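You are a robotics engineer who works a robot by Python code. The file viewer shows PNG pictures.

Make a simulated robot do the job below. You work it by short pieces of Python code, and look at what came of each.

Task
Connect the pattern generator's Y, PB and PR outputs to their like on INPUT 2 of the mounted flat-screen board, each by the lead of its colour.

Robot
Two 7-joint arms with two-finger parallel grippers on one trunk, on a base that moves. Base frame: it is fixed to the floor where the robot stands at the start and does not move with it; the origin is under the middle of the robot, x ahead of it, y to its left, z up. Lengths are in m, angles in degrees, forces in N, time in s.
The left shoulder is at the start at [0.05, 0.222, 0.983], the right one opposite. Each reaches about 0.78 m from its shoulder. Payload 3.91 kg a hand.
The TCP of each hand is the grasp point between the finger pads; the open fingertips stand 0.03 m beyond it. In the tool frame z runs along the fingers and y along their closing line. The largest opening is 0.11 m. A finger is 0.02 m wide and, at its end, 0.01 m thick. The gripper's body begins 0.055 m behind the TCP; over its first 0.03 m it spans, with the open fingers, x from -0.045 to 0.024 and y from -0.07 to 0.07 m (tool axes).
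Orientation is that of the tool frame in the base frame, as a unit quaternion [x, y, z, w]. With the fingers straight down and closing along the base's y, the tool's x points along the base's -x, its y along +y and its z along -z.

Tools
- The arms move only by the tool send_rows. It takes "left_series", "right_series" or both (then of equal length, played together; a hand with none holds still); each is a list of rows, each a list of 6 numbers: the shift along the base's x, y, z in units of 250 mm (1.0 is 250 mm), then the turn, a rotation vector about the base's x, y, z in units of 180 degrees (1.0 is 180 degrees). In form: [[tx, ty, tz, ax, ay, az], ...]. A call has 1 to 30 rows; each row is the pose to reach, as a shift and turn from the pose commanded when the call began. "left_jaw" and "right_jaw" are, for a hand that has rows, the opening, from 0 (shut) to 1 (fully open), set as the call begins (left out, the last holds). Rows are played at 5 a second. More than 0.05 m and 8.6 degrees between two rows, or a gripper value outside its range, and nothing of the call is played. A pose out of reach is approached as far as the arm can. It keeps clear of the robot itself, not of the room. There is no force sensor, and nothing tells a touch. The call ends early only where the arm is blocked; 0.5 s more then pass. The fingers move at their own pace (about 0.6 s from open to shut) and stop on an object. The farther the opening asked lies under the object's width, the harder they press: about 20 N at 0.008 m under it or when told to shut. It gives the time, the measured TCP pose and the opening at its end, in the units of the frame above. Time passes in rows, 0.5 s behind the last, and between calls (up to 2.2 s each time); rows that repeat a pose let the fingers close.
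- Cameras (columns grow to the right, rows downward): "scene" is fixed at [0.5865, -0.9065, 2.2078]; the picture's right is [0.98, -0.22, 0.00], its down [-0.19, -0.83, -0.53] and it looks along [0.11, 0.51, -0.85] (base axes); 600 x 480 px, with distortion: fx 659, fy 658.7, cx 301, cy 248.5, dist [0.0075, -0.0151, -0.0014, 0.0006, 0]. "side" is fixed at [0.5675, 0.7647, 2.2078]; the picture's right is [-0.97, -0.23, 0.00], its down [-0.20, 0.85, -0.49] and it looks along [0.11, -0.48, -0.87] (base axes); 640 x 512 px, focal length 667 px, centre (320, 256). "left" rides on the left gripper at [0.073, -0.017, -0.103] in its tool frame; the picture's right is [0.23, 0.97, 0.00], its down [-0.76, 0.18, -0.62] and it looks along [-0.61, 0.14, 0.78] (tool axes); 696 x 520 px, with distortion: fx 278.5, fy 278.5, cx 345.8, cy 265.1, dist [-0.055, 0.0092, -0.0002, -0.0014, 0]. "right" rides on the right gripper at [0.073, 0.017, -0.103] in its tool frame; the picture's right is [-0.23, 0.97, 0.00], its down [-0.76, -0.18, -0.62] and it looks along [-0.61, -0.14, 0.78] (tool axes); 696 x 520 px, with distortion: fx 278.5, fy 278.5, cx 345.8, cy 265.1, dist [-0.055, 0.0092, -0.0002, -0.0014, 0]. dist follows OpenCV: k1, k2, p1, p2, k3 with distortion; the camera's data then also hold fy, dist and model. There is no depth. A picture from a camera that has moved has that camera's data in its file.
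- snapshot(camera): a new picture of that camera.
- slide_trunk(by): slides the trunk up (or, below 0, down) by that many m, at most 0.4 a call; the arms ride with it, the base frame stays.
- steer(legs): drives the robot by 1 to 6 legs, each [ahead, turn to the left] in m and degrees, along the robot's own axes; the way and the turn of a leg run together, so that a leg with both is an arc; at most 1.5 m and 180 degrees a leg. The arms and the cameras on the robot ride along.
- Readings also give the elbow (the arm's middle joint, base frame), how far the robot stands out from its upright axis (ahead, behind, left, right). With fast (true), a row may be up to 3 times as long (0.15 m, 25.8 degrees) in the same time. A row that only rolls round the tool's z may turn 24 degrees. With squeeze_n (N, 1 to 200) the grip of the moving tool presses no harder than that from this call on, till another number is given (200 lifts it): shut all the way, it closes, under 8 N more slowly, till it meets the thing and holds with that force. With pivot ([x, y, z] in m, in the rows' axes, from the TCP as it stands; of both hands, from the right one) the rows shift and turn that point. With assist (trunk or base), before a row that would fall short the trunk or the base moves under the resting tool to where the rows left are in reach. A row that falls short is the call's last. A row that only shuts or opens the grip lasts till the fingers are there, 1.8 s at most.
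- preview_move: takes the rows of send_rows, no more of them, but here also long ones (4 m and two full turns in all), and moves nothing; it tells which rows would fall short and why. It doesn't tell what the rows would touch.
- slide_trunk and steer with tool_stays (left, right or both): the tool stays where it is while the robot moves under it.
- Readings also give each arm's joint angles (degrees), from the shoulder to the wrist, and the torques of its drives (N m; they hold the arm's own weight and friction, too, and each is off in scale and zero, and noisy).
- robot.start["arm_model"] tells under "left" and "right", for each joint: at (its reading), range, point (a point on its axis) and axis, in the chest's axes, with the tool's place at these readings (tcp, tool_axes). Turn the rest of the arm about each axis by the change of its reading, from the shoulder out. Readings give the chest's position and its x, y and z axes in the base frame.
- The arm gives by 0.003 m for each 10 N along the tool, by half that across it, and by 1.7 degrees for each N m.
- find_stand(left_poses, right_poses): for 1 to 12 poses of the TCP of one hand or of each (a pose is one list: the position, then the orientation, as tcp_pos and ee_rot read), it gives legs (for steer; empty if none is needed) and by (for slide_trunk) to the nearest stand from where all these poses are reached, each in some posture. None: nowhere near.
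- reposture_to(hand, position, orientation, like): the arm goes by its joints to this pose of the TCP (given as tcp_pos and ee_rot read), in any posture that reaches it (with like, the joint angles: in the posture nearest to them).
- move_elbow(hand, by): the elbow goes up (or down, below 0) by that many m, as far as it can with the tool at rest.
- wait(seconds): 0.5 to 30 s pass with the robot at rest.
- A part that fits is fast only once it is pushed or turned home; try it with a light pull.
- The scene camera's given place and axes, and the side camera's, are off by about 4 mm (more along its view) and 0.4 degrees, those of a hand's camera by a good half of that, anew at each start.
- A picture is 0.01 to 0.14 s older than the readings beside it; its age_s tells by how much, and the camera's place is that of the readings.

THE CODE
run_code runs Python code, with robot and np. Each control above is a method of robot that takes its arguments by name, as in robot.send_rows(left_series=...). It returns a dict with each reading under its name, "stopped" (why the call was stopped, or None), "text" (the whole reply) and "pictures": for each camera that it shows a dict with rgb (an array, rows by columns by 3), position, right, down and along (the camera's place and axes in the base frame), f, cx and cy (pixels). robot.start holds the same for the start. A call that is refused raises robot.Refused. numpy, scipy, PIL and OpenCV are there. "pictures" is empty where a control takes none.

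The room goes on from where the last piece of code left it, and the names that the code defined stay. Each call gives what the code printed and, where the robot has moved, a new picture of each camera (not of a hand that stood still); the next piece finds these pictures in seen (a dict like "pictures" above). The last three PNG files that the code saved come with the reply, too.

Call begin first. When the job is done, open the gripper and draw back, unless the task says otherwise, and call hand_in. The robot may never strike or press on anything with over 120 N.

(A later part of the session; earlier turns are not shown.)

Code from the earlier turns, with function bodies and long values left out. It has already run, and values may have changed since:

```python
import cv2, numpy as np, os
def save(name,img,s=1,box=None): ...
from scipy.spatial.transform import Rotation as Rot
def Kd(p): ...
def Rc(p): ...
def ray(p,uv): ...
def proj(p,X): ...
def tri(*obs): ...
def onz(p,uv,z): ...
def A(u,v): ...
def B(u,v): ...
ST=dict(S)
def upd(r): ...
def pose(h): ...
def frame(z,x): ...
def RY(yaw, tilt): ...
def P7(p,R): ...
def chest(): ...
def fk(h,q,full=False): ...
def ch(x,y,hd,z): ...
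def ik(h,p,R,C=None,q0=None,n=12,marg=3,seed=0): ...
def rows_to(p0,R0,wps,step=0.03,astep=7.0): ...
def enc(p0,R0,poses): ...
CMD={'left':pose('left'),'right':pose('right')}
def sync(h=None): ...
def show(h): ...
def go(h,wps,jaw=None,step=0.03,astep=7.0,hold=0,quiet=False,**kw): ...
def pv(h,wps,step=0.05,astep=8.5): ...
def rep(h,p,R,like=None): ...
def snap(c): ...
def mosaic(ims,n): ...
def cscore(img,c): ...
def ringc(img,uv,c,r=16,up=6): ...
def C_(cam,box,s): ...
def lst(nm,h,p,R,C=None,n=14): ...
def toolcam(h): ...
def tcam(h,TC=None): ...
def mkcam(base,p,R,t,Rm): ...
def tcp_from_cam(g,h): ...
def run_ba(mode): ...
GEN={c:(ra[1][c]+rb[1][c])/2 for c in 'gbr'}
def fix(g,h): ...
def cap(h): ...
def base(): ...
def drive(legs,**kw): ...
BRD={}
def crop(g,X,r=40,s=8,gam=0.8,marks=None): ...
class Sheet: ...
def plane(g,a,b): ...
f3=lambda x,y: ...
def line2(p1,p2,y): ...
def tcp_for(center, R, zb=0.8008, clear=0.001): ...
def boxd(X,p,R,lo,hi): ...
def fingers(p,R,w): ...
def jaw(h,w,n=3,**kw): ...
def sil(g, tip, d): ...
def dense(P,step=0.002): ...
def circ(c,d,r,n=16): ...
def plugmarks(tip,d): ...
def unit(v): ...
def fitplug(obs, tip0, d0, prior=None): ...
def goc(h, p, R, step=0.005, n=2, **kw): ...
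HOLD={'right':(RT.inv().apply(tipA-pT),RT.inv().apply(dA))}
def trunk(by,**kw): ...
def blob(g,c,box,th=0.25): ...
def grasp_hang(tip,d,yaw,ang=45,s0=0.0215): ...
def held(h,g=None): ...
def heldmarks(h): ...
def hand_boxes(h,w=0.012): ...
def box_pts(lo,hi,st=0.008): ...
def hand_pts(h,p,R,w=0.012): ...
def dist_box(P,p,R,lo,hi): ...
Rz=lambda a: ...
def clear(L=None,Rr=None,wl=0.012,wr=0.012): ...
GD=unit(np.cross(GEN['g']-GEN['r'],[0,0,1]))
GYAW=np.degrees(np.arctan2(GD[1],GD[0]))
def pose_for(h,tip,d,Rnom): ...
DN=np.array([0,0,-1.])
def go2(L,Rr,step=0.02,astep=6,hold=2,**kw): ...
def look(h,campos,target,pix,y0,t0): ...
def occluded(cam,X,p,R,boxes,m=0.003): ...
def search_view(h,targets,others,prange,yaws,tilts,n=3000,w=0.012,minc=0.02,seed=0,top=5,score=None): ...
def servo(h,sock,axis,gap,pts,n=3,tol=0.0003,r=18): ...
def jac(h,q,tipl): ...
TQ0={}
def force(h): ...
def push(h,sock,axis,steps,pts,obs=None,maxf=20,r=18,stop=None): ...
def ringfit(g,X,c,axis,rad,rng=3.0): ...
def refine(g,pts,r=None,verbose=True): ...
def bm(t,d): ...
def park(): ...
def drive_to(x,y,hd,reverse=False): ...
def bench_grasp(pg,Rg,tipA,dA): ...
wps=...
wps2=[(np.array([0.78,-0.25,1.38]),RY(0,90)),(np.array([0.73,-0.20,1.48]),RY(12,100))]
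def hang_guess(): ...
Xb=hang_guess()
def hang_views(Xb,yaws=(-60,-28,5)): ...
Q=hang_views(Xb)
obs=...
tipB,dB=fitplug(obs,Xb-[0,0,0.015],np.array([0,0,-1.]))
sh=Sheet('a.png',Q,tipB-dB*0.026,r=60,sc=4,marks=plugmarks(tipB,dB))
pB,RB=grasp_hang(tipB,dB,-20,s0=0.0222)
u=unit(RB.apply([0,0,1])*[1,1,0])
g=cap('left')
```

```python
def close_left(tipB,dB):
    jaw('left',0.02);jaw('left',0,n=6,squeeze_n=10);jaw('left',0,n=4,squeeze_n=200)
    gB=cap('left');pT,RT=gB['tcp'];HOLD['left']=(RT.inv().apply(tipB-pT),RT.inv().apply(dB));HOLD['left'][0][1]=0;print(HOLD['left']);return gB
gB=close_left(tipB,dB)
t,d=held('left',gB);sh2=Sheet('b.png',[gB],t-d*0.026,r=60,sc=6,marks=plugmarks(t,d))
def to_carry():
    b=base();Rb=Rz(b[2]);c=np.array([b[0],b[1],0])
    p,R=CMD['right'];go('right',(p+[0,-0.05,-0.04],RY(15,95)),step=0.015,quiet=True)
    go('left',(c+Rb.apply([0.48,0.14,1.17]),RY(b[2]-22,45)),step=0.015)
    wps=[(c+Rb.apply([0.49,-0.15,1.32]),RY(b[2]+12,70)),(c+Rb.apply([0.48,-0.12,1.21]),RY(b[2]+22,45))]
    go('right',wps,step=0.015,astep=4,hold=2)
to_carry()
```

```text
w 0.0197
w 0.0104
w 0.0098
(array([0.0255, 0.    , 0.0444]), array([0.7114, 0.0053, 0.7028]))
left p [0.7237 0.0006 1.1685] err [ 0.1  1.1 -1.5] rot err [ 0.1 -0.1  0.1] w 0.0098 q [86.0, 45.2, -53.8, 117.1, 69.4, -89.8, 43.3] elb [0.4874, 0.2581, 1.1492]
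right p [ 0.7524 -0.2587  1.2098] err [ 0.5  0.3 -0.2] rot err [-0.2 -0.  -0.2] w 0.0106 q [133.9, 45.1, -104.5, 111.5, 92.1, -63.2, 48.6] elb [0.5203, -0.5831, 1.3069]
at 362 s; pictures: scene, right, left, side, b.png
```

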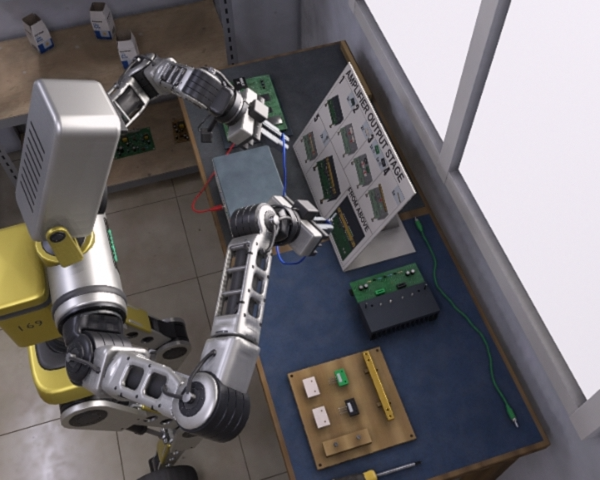

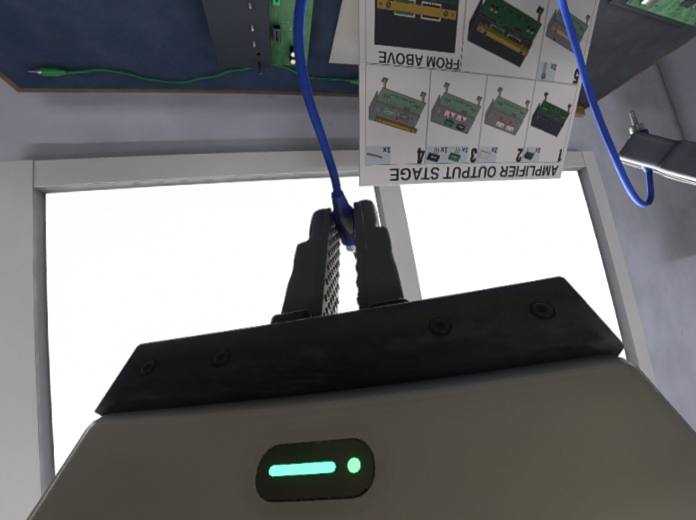

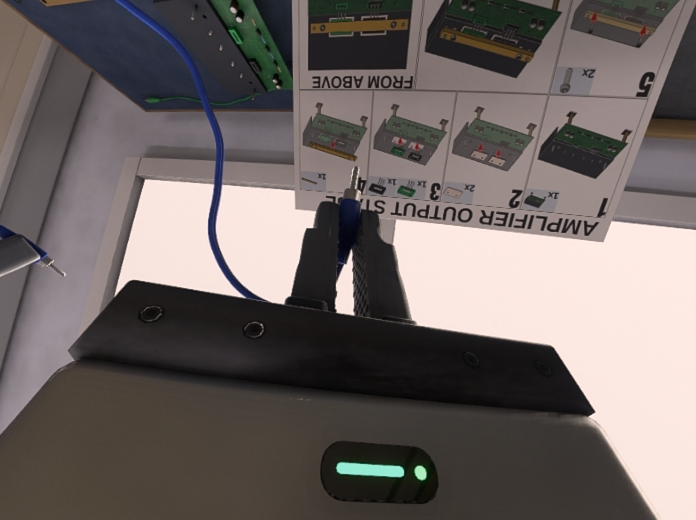

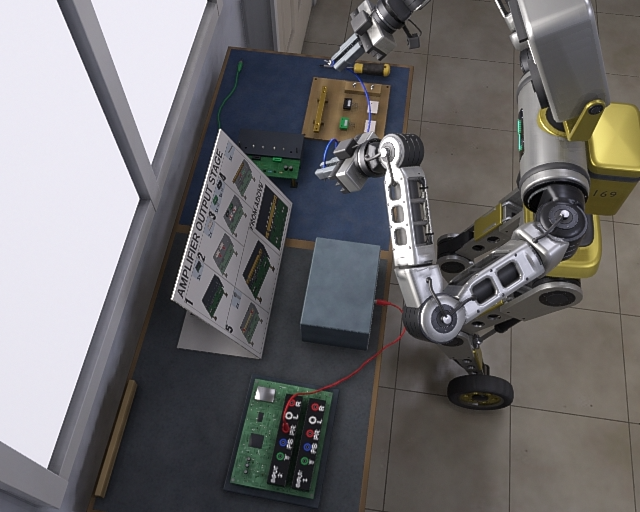

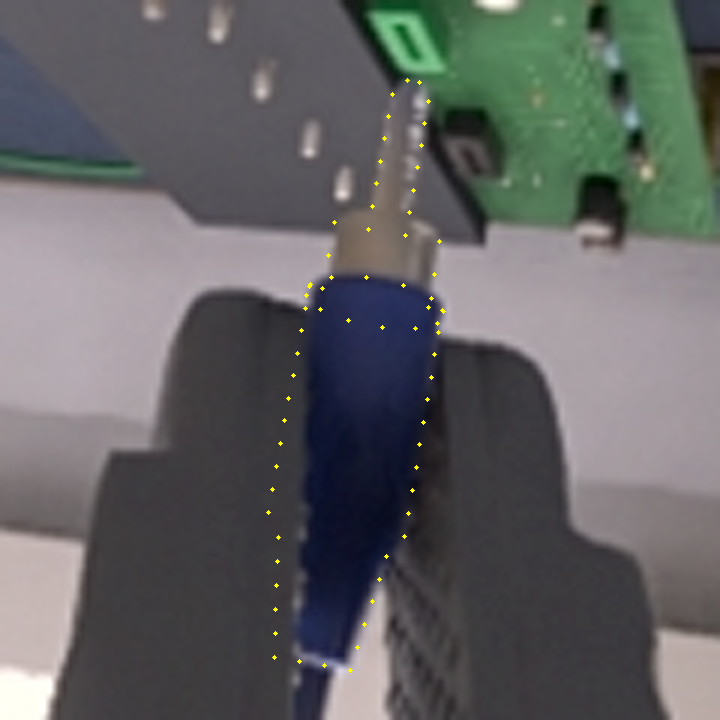

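```python
drive_to(0.13,0.225,7,reverse=True)
show('left');show('right')
s1=snap('side');s2=snap('scene')
save('a.png',np.hstack([s1['rgb'][270:450,260:440],s2['rgb'][70:250,140:320]]),4)
```

```text
base [  0.263  -0.191 -73.214] [0.2615, -0.1895, -73.1] [0.2627, -0.1914, 1.155]
base [  0.135   0.232 -73.118] [0.1354, 0.2328, -72.9] [0.135, 0.2325, 1.1544]
base [0.135 0.233 8.349] [0.1371, 0.2321, 8.2] [0.135, 0.2327, 1.1544]
left p [0.5891 0.4423 1.1667] err [0. 0. 0.] rot err [0. 0. 0.] w 0.0098 q [85.7, 45.2, -53.7, 117.0, 69.4, -89.5, 43.1] elb [0.3416, 0.6904, 1.15]
right p [0.6258 0.1833 1.2094] err [0. 0. 0.] rot err [0. 0. 0.] w 0.0106 q [133.6, 45.3, -104.4, 111.7, 91.8, -63.2, 48.6] elb [0.4098, -0.1517, 1.3057]
at 373 s; pictures: scene, right, left, side, a.png
```

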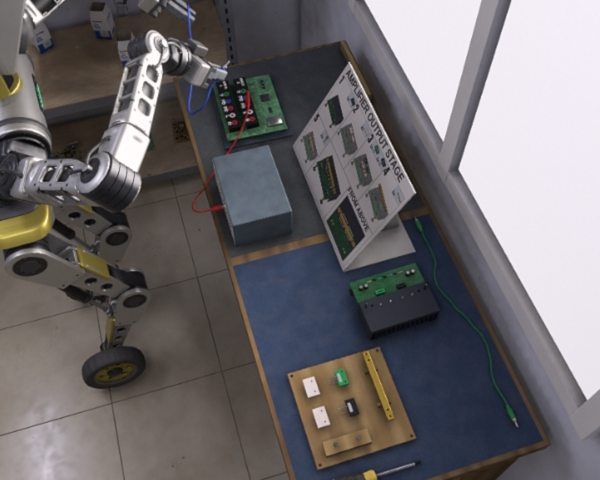

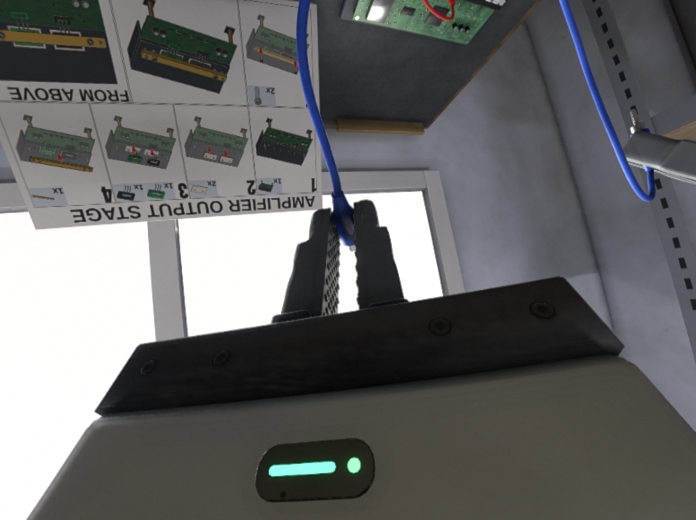

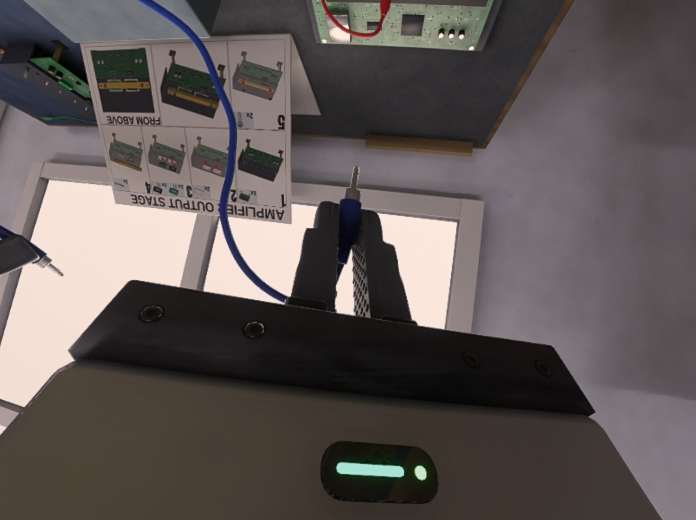

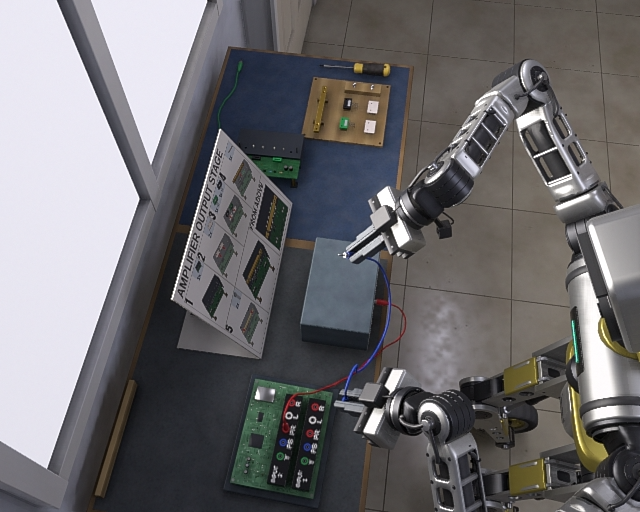

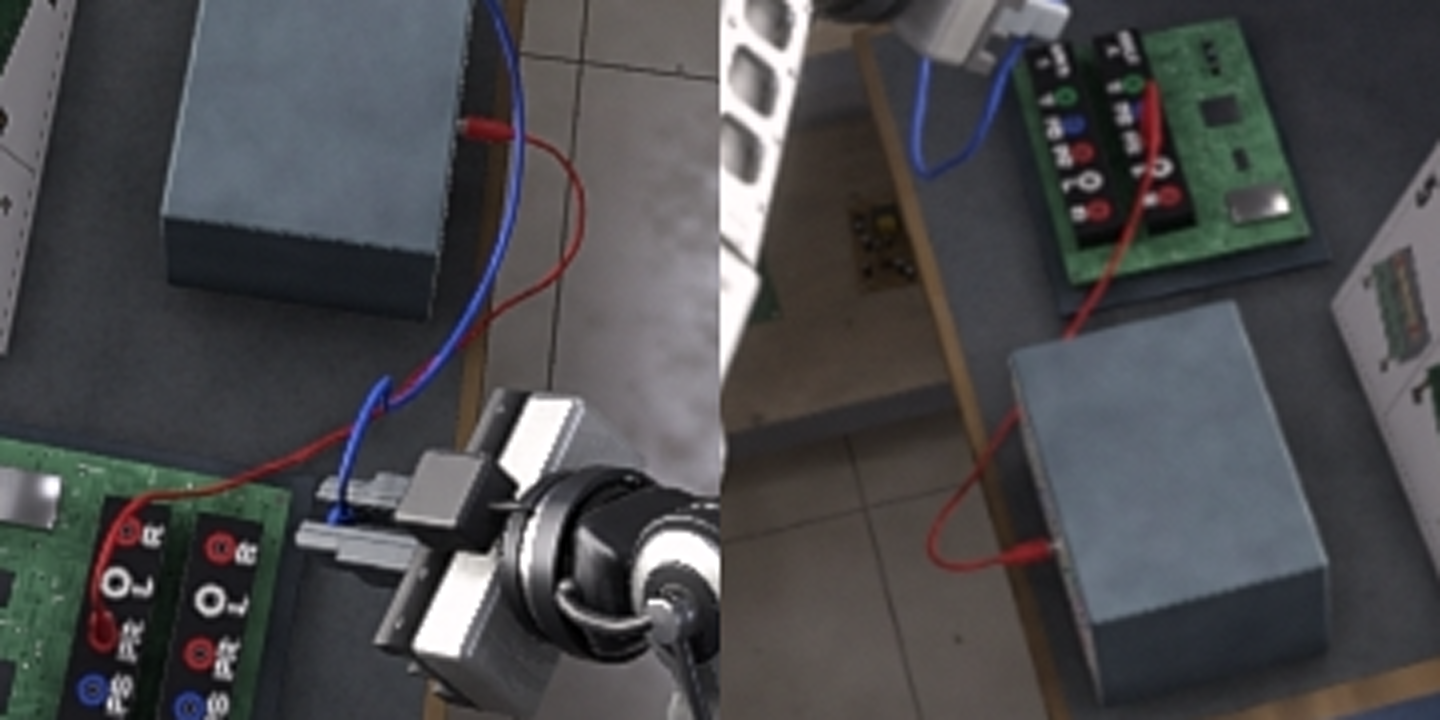

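```python
def gen_approach(c):
    dy=GEN[c][1]-GEN['r'][1];o=np.array([0,dy,0])
    Ppre=pose_for('right',GEN[c]-GD*0.02,GD,RY(GYAW,12));Pi=pose_for('right',GEN[c]+GD*0.014,GD,RY(GYAW,12))
    PLo=(np.array([0.523,0.21,0.888])+o,RY(-108,50));clear(PLo,Ppre);clear(PLo,Pi)
    go2((np.array([0.48,0.33,1.13])+o,RY(-30,42)),(np.array([0.48,0.09,1.14])+o,RY(10,32)))
    go2((np.array([0.47,0.28,0.97])+o,RY(-60,38)),(np.array([0.48,0.09,0.93])+o,Ppre[1]))
    go2((np.array([0.50,0.23,0.91])+o,RY(-95,47)),(Ppre[0]+[-0.01,0,0.015],Ppre[1]),step=0.012,astep=4)
    go2(PLo,Ppre,step=0.008,astep=4)
gen_approach('b')
ptsG=[('g',GEN['g']),('r',GEN['rR'])]
gl=cap('left');gr=refine(cap('right'),ptsG)
t,d=held('right',gr)
def gm(t,d): return lambda g:np.vstack([plugmarks(t,d)(g)]+[circ(GEN[k],GD,0.0075) for k in 'rbg'])
sh=Sheet('a.png',[gl,gr],t-d*0.012,r=45,sc=8,gam=0.6,marks=gm(t,d))
```

```text
{'hands': 0.037, 'Rgen': 0.033, 'Rbench': 0.034}
{'hands': 0.032, 'Rgen': 0.008, 'Rbench': 0.029}
left p [0.4803 0.3662 1.13  ] err [0.3 0.4 0. ] rot err [-0.2  0.3  0.2] w 0.0098 q [83.0, 43.7, -51.7, 137.4, 77.7, -90.8, 50.7] elb [0.3494, 0.6829, 1.1402]
right p [0.4787 0.1245 1.1407] err [-1.3 -1.3  0.7] rot err [-0.1 -0.2  0.2] w 0.0106 q [144.2, 51.5, -104.9, 140.3, 100.9, -80.5, 84.7] elb [0.3682, -0.1825, 1.3147]
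left p [0.4685 0.3163 0.9712] err [-1.5  0.5  1.2] rot err [-0.3 -0.1  0.2] w 0.0098 q [60.9, 45.0, -67.8, 134.6, 65.5, -67.7, 16.5] elb [0.3181, 0.6835, 1.0508]
right p [0.4811 0.123  0.9291] err [ 1.1 -2.8 -0.9] rot err [-0.   0.1  0. ] w 0.0106 q [114.6, 43.2, -125.9, 137.2, 76.5, -65.9, 98.3] elb [0.4528, -0.139, 1.2385]
left p [0.4994 0.2651 0.9097] err [-0.6 -0.7 -0.3] rot err [-0.3  0.1  0. ] w 0.0098 q [55.4, 33.4, -70.5, 106.5, 93.1, -59.6, -43.5] elb [0.3441, 0.6368, 1.0131]
right p [0.5294 0.1275 0.876 ] err [ 0.8 -1.6  0.7] rot err [-0.1 -0.   0.2] w 0.0106 q [103.1, 41.1, -125.6, 124.2, 70.0, -62.2, 92.3] elb [0.4728, -0.1265, 1.194]
left p [0.5223 0.2461 0.8895] err [-0.7  0.3  1.5] rot err [-0.1 -0.3  0.2] w 0.0098 q [55.4, 23.7, -69.7, 89.1, 102.5, -68.0, -65.1] elb [0.3671, 0.5961, 1.0018]
right p [0.5397 0.1298 0.8595] err [ 1.1  0.7 -0.8] rot err [-0.1 -0.   0.2] w 0.0106 q [100.8, 40.4, -126.0, 121.1, 68.6, -60.7, 91.1] elb [0.4749, -0.1207, 1.187]
 refine mm [ 0.2  -0.76  0.49] res px [-0.   0.  -0.   0.1]
at 382 s; pictures: scene, right, left, side, a.png
```

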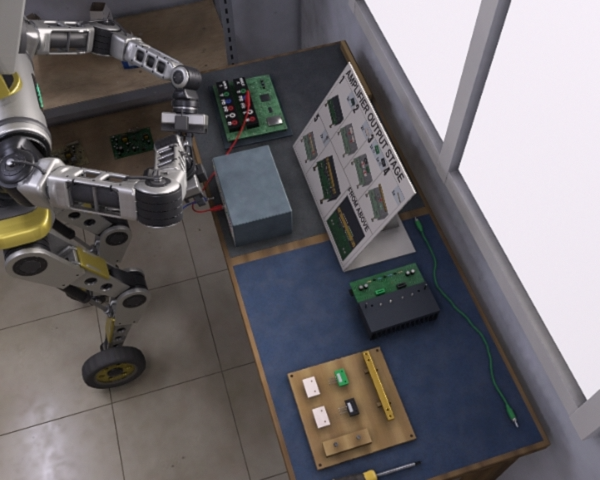

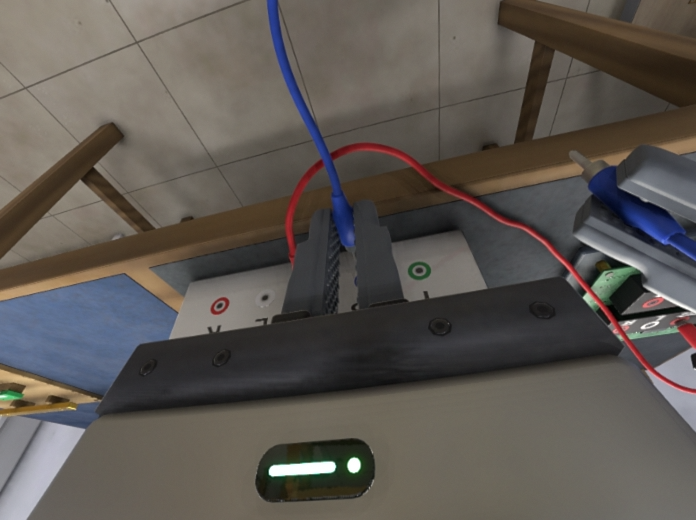

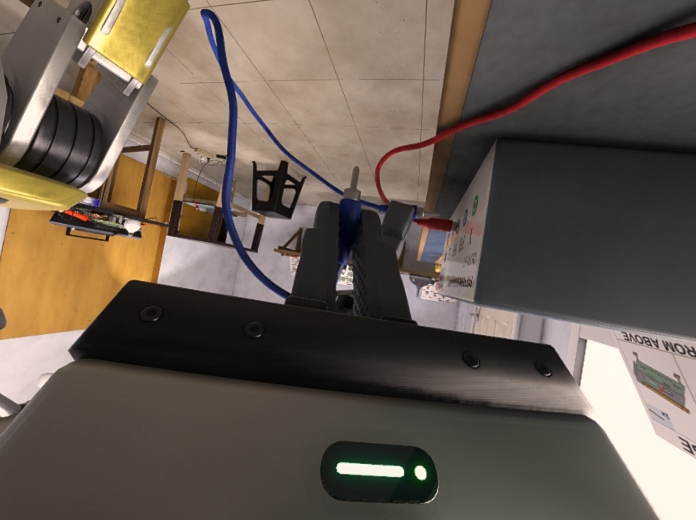

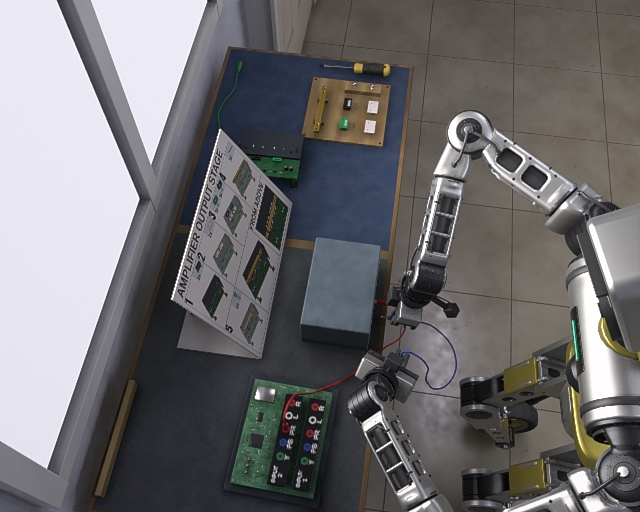

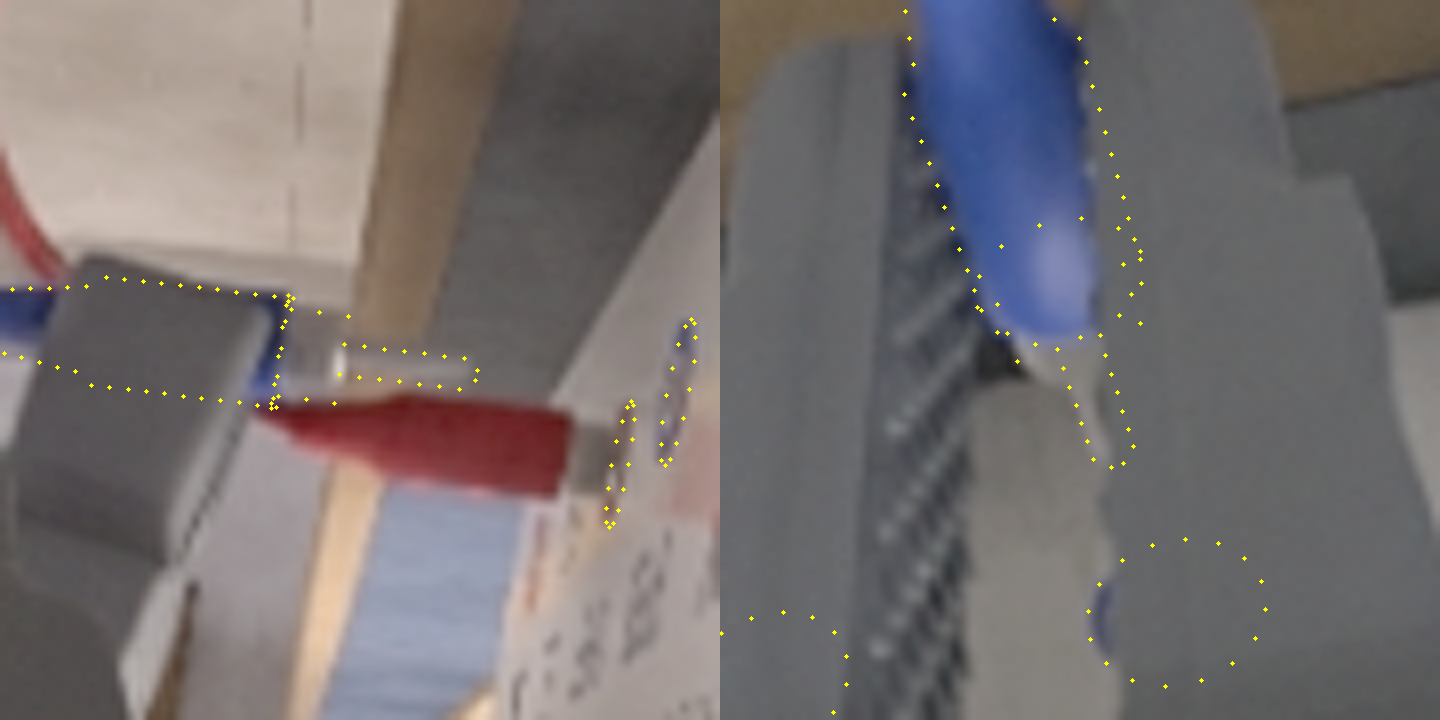

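```python
def servo(h,sock,axis,gap,pts,n=4,tol=0.0004):
    for i in range(n):
        g=refine(cap(h),pts,verbose=False)
        t,d=held(h,g);e=sock-axis*gap-t;ax=np.cross(d,axis)
        print(' tip err mm',np.round(-e*1000,2),'tilt deg',np.round(np.degrees(ax),2))
        if np.linalg.norm(e-axis*(e@axis))<tol and abs(e@axis)<0.001 and np.linalg.norm(ax)<0.01: break
        if i==n-1: break
        if i>0: e=e*0.6
        if np.linalg.norm(ax)<0.007: ax=ax*0
        pc,Rc0=CMD[h];Rn=Rot.from_rotvec(ax)*Rc0
        go(h,(pc+e+Rc0.apply(HOLD[h][0])-Rn.apply(HOLD[h][0]),Rn),step=0.004,hold=2,quiet=True)
    return g
gr=servo('right',GEN['b'],GD,0.002,ptsG,n=5)
gl=cap('left');t,d=held('right',gr)
sh=Sheet('a.png',[gl,gr],t,r=30,sc=12,gam=0.6,marks=gm(t,d))
```

```text
tip err mm [-18.01  -2.22   0.47] tilt deg [-0.    0.02 -0.04]
 tip err mm [0.55 0.39 0.49] tilt deg [ 0.   -0.03 -0.12]
 tip err mm [-0.52 -0.28 -0.76] tilt deg [-0.    0.02 -0.15]
 tip err mm [-0.55 -0.29 -0.66] tilt deg [-0.    0.02 -0.14]
 tip err mm [ 0.31 -0.04  0.79] tilt deg [ 0.   -0.05 -0.08]
at 386 s; pictures: scene, right, side, a.png
```

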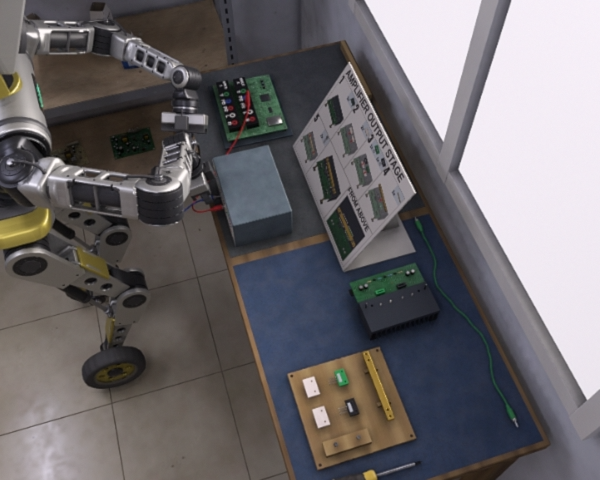

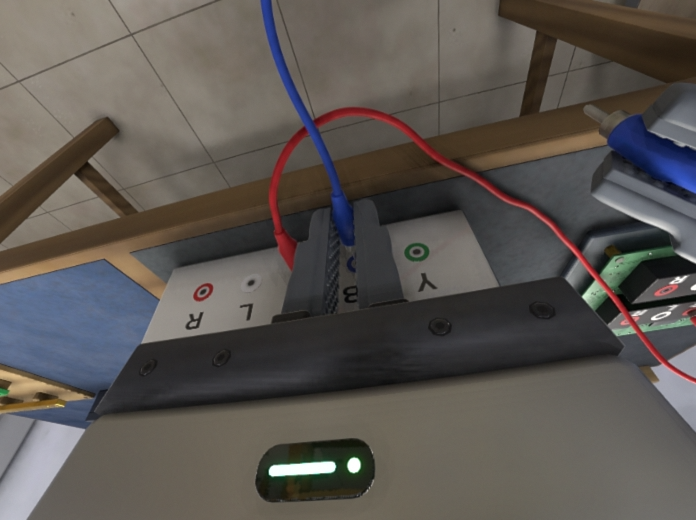

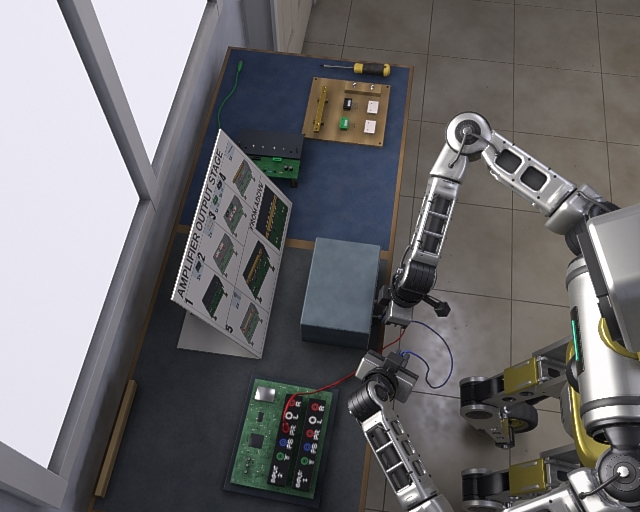

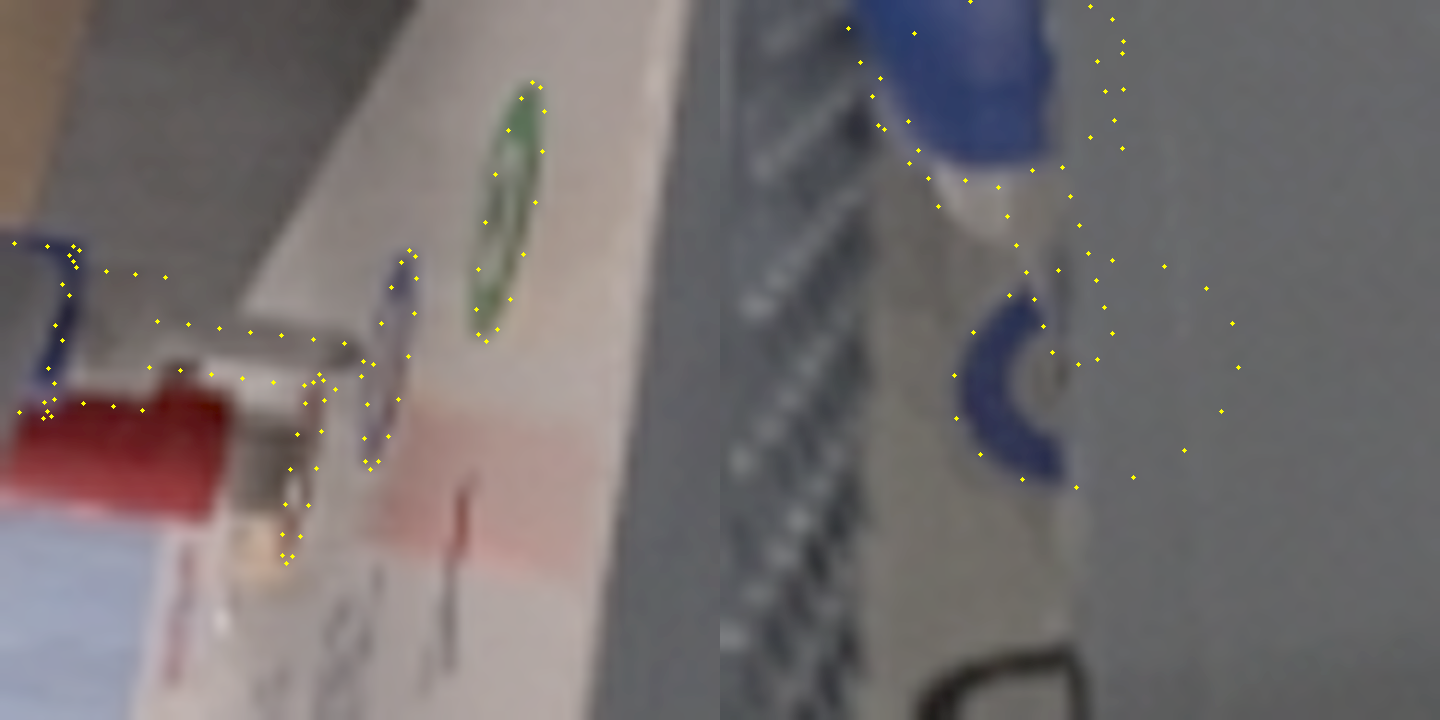

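```python
go('right',(CMD['right'][0]+[0,0,-0.0003],CMD['right'][1]),hold=1,quiet=True)
TQ0['right']=np.array(ST['right_joint torques'])
log=push('right',GEN['b'],GD,[0.0015,0.0015,0.002,0.002,0.002],ptsG,'left',maxf=11)
sh=Sheet('a.png',[l[1] for l in log],GEN['b']-GD*0.015,r=40,sc=6,gam=0.6)
```

```text
depth -0.3 lat [-0.   0.5  0.5] lag 0.2 tilt [-0.  0.  0.] w 0.0106 F [ 0.6  0.4 -1. ]
depth 0.6 lat [-0.   0.4  0.6] lag 0.9 tilt [ 0.  -0.   0.1] w 0.0106 F [ 0.4  0.1 -0.4]
depth 2.4 lat [-0.   0.   0.9] lag 1.0 tilt [-0.   0.  -0.2] w 0.0106 F [ 1.3  1.3 -1. ]
depth 3.9 lat [-0.   0.   0.8] lag 1.5 tilt [-0.   0.2  0.1] w 0.0106 F [ 5.2  1.3 -1.9]
depth 6.0 lat [-0.   0.1  0.9] lag 1.3 tilt [-0.   0.2  0.1] w 0.0106 F [ 4.6  1.  -1.2]
at 389 s; pictures: scene, right, side, a.png
```

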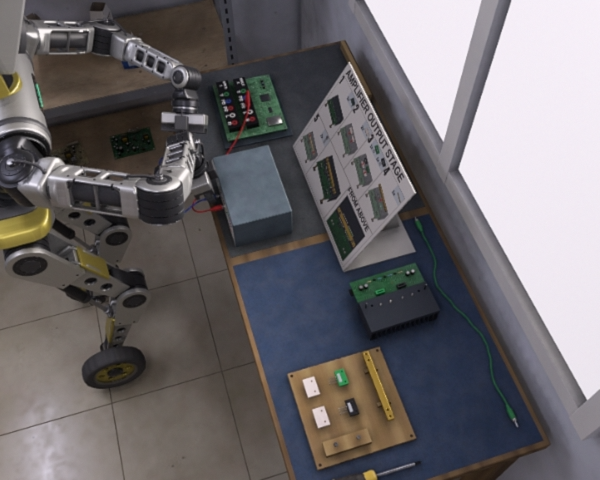

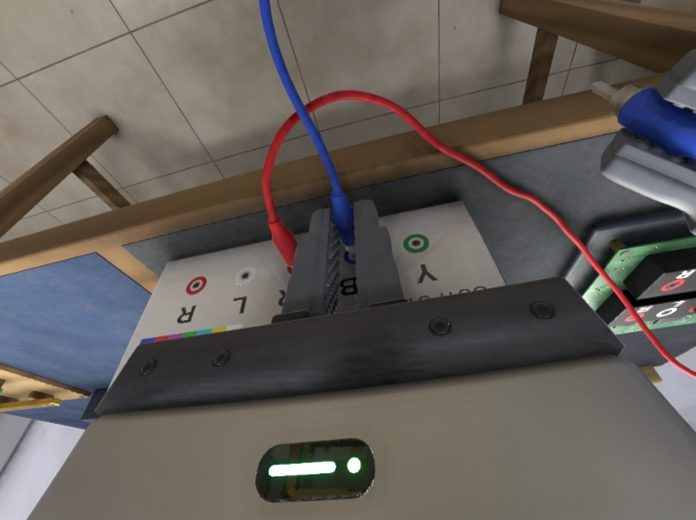

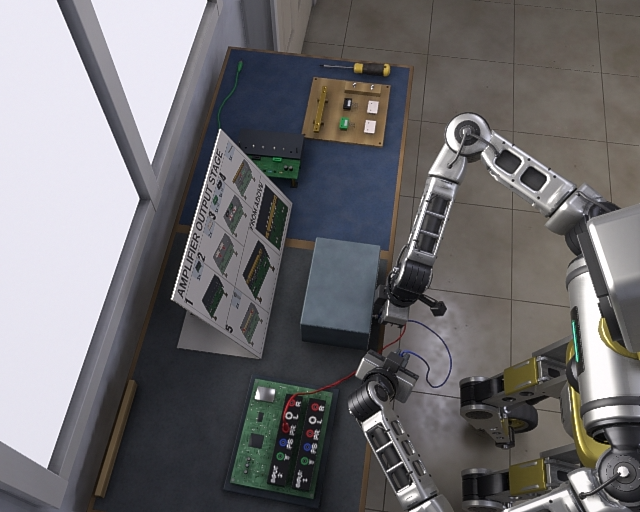

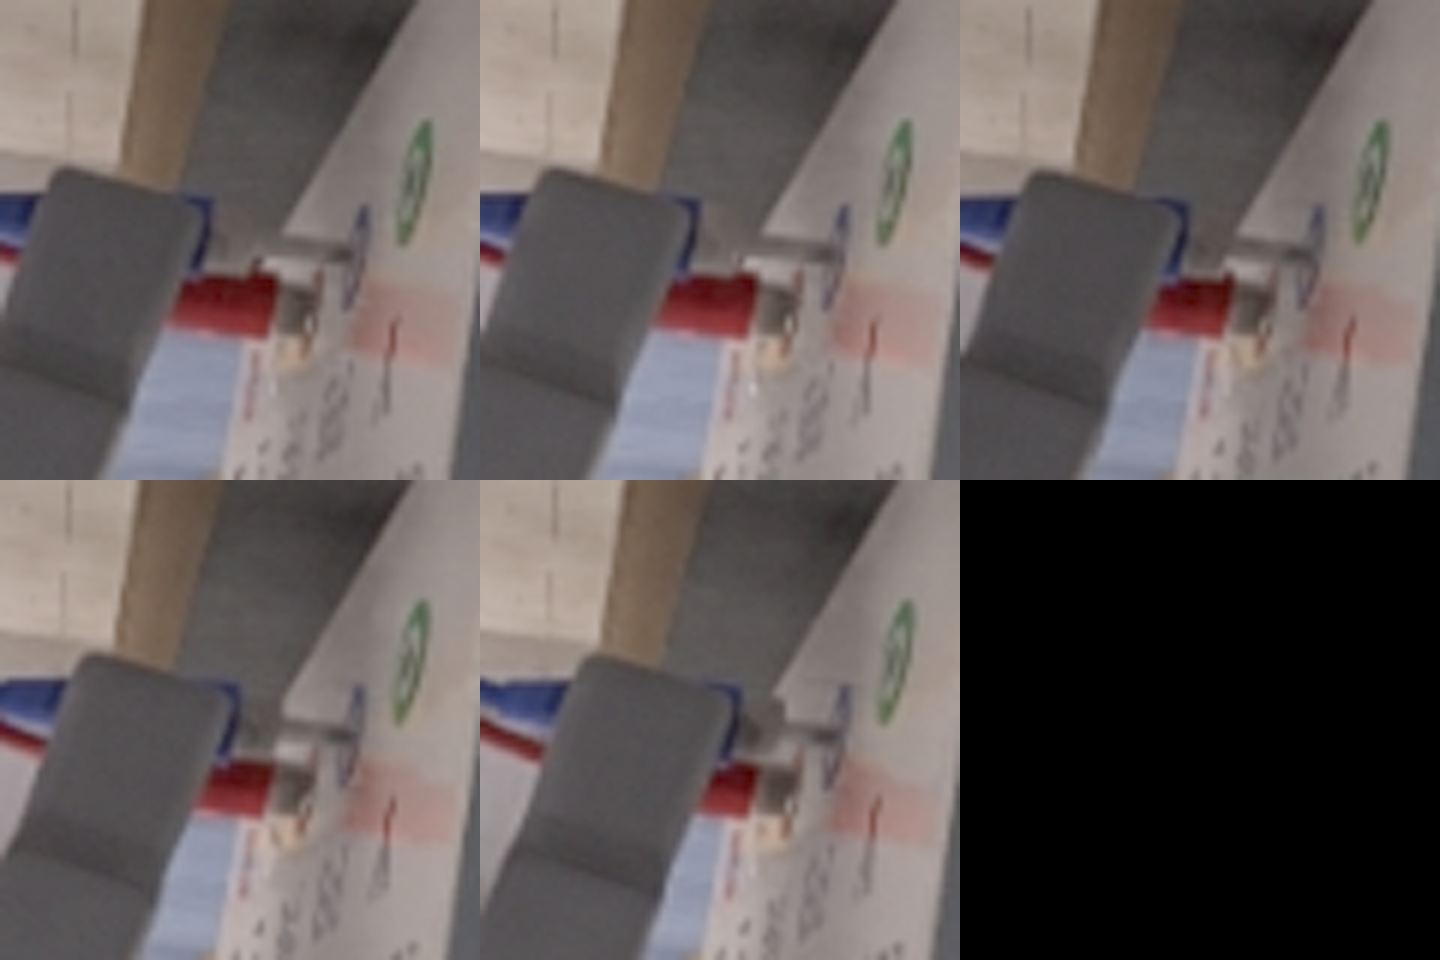

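```python
log=push('right',GEN['b'],GD,[0.002]*9,ptsG,'left',maxf=19)
sh=Sheet('a.png',[l[1] for l in log][-6:],GEN['b']-GD*0.015,r=40,sc=6,gam=0.6)
```

```text
depth 7.3 lat [-0.   0.   0.8] lag 2.0 tilt [-0.   0.3  0.1] w 0.0106 F [ 6.5  1.2 -2.5]
depth 8.1 lat [-0.   0.1  0.8] lag 3.2 tilt [-0.   0.4  0.1] w 0.0106 F [10.3  1.6 -5.4]
depth 8.7 lat [-0.   0.   0.8] lag 4.4 tilt [-0.   0.6  0.2] w 0.0106 F [13.3  1.  -4.4]
depth 9.7 lat [-0.   0.   0.7] lag 5.4 tilt [-0.   0.6  0. ] w 0.0106 F [16.4  2.3 -7.1]
depth 12.6 lat [-0.   0.   0.7] lag 4.6 tilt [-0.   0.7 -0. ] w 0.0106 F [14.5  2.3 -6. ]
depth 13.7 lat [ 0.  -0.   0.7] lag 5.4 tilt [-0.   0.6  0.2] w 0.0106 F [17.5  1.6 -8.2]
depth 13.8 lat [-0.   0.   0.6] lag 7.3 tilt [-0.1  0.8  0.1] w 0.0106 F [21.5  2.6 -9.4]
at 393 s; pictures: scene, right, side, a.png
```

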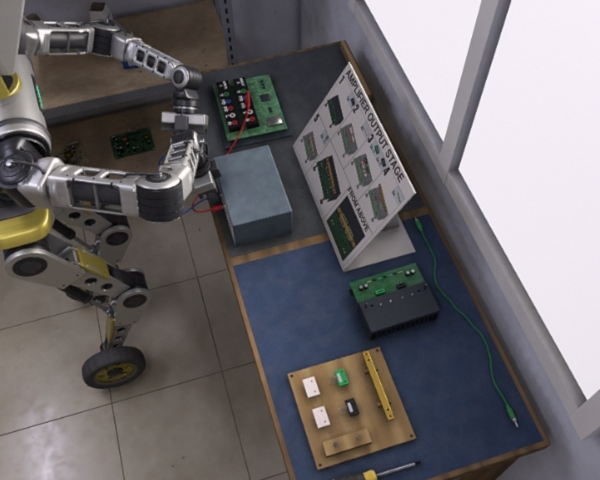

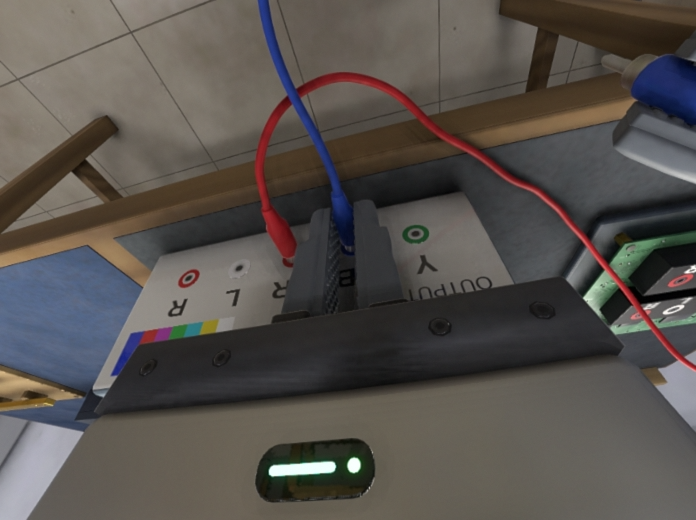

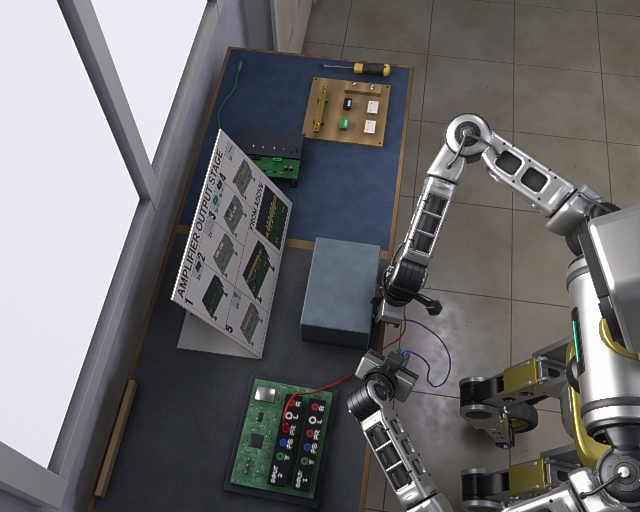

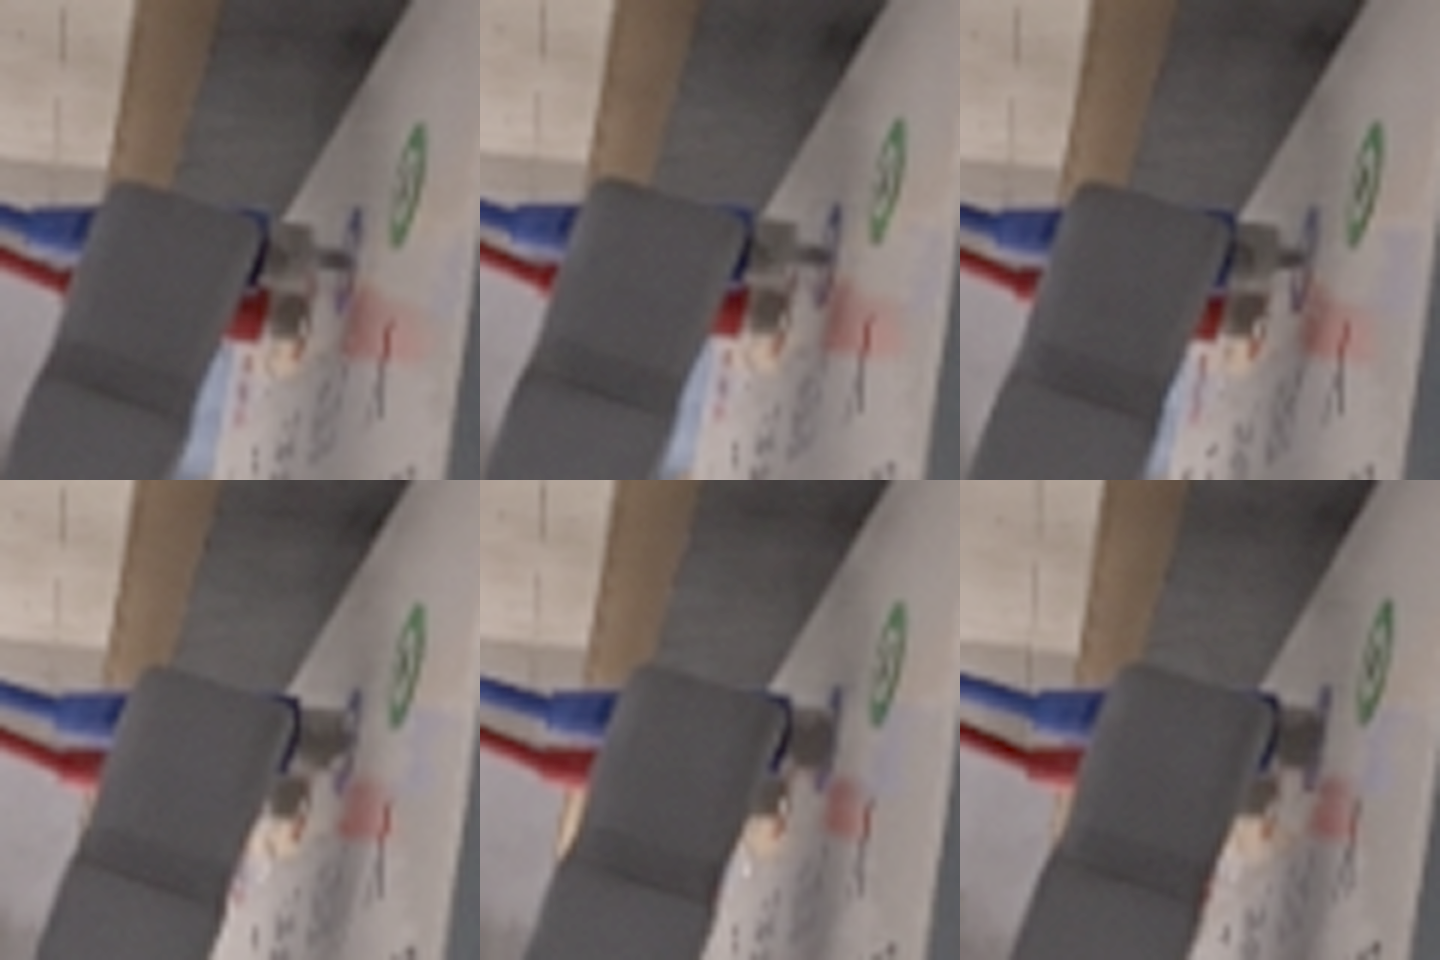

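```python
log=push('right',GEN['b'],GD,[-0.004,-0.003,-0.0015,-0.001,0.004,0.003,-0.005],ptsG,None,maxf=25)
def gen_release(c):
    jaw('right',0.022,n=4)
    p,R=CMD['right']
    go('right',[(p+[-0.003,0,0.03],R),(p+[-0.02,0,0.06],R)],step=0.01,hold=2)
    gl=cap('left');gr=cap('right');tH=GEN[c]+GD*0.014
    return Sheet('a.png',[gl,gr],tH-GD*0.025,r=45,sc=8,marks=plugmarks(tH,GD))
sh=gen_release('b')
go('right',([0.53,0.07,1.0],RY(20,20)),jaw=0.05)
def board_approach(c):
    dy=BRD[c][1]-BRD['r'][1];o=np.array([0,dy,0])
    Lpre=pose_for('left',BRD[c]-DN*0.02,DN,RY(2.4,45))
    wps=[(np.array([0.50,0.31,0.94])+o,RY(-60,45)),(np.array([0.58,0.40,0.945])+o,RY(-15,45)),(Lpre[0]+[-0.045,0.003,0.012],Lpre[1])]
    go('left',wps,step=0.012,astep=4,hold=2);return Lpre
Lpre=board_approach('b')
```

```text
depth 13.7 lat [ 0.  -0.   0.7] lag 3.5 tilt [-0.   0.4  0.2] w 0.0106 F [10.4  0.6 -4.5]
depth 13.7 lat [-0.   0.   0.8] lag 0.7 tilt [-0.   0.   0.2] w 0.0106 F [ 6.   0.8 -3.6]
depth 13.8 lat [ 0.  -0.   0.7] lag -0.8 tilt [ 0.  -0.2  0. ] w 0.0106 F [-1.1  0.7 -0.8]
depth 13.8 lat [ 0.  -0.   0.7] lag -1.7 tilt [ 0.  -0.4  0. ] w 0.0106 F [-5.1 -0.1 -0.6]
depth 13.8 lat [ 0.  -0.   0.7] lag 2.2 tilt [ 0.  -0.   0.1] w 0.0106 F [ 5.3  0.3 -4.2]
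depth 13.7 lat [ 0.  -0.   0.7] lag 5.1 tilt [-0.   0.4  0.2] w 0.0106 F [10.8  1.4 -6. ]
depth 13.7 lat [-0.   0.   0.8] lag 0.2 tilt [-0.   0.1  0.1] w 0.0106 F [ 0.6  0.  -0.1]
w 0.0224
right p [0.5539 0.1308 0.9208] err [ 1.5 -1.7  0.8] rot err [-0.  -0.   0.1] w 0.0224 q [108.3, 42.0, -121.7, 121.1, 79.7, -65.2, 84.4] elb [0.4658, -0.1311, 1.2199]
right p [0.5308 0.0674 1.0002] err [ 0.8 -2.6  0.2] rot err [ 0.2 -0.1  0.2] w 0.0045 q [124.0, 65.7, -121.7, 136.5, 81.8, -69.0, 59.2] elb [0.3732, -0.2246, 1.2252]
left p [0.6591 0.4558 0.9226] err [-0.9 -1.4  0.3] rot err [ 0.2 -0.2  0. ] w 0.0097 q [52.4, 37.9, -61.2, 105.7, 26.8, -72.1, 54.4] elb [0.3279, 0.6546, 1.0124]
at 409 s; pictures: scene, right, left, side, a.png
```

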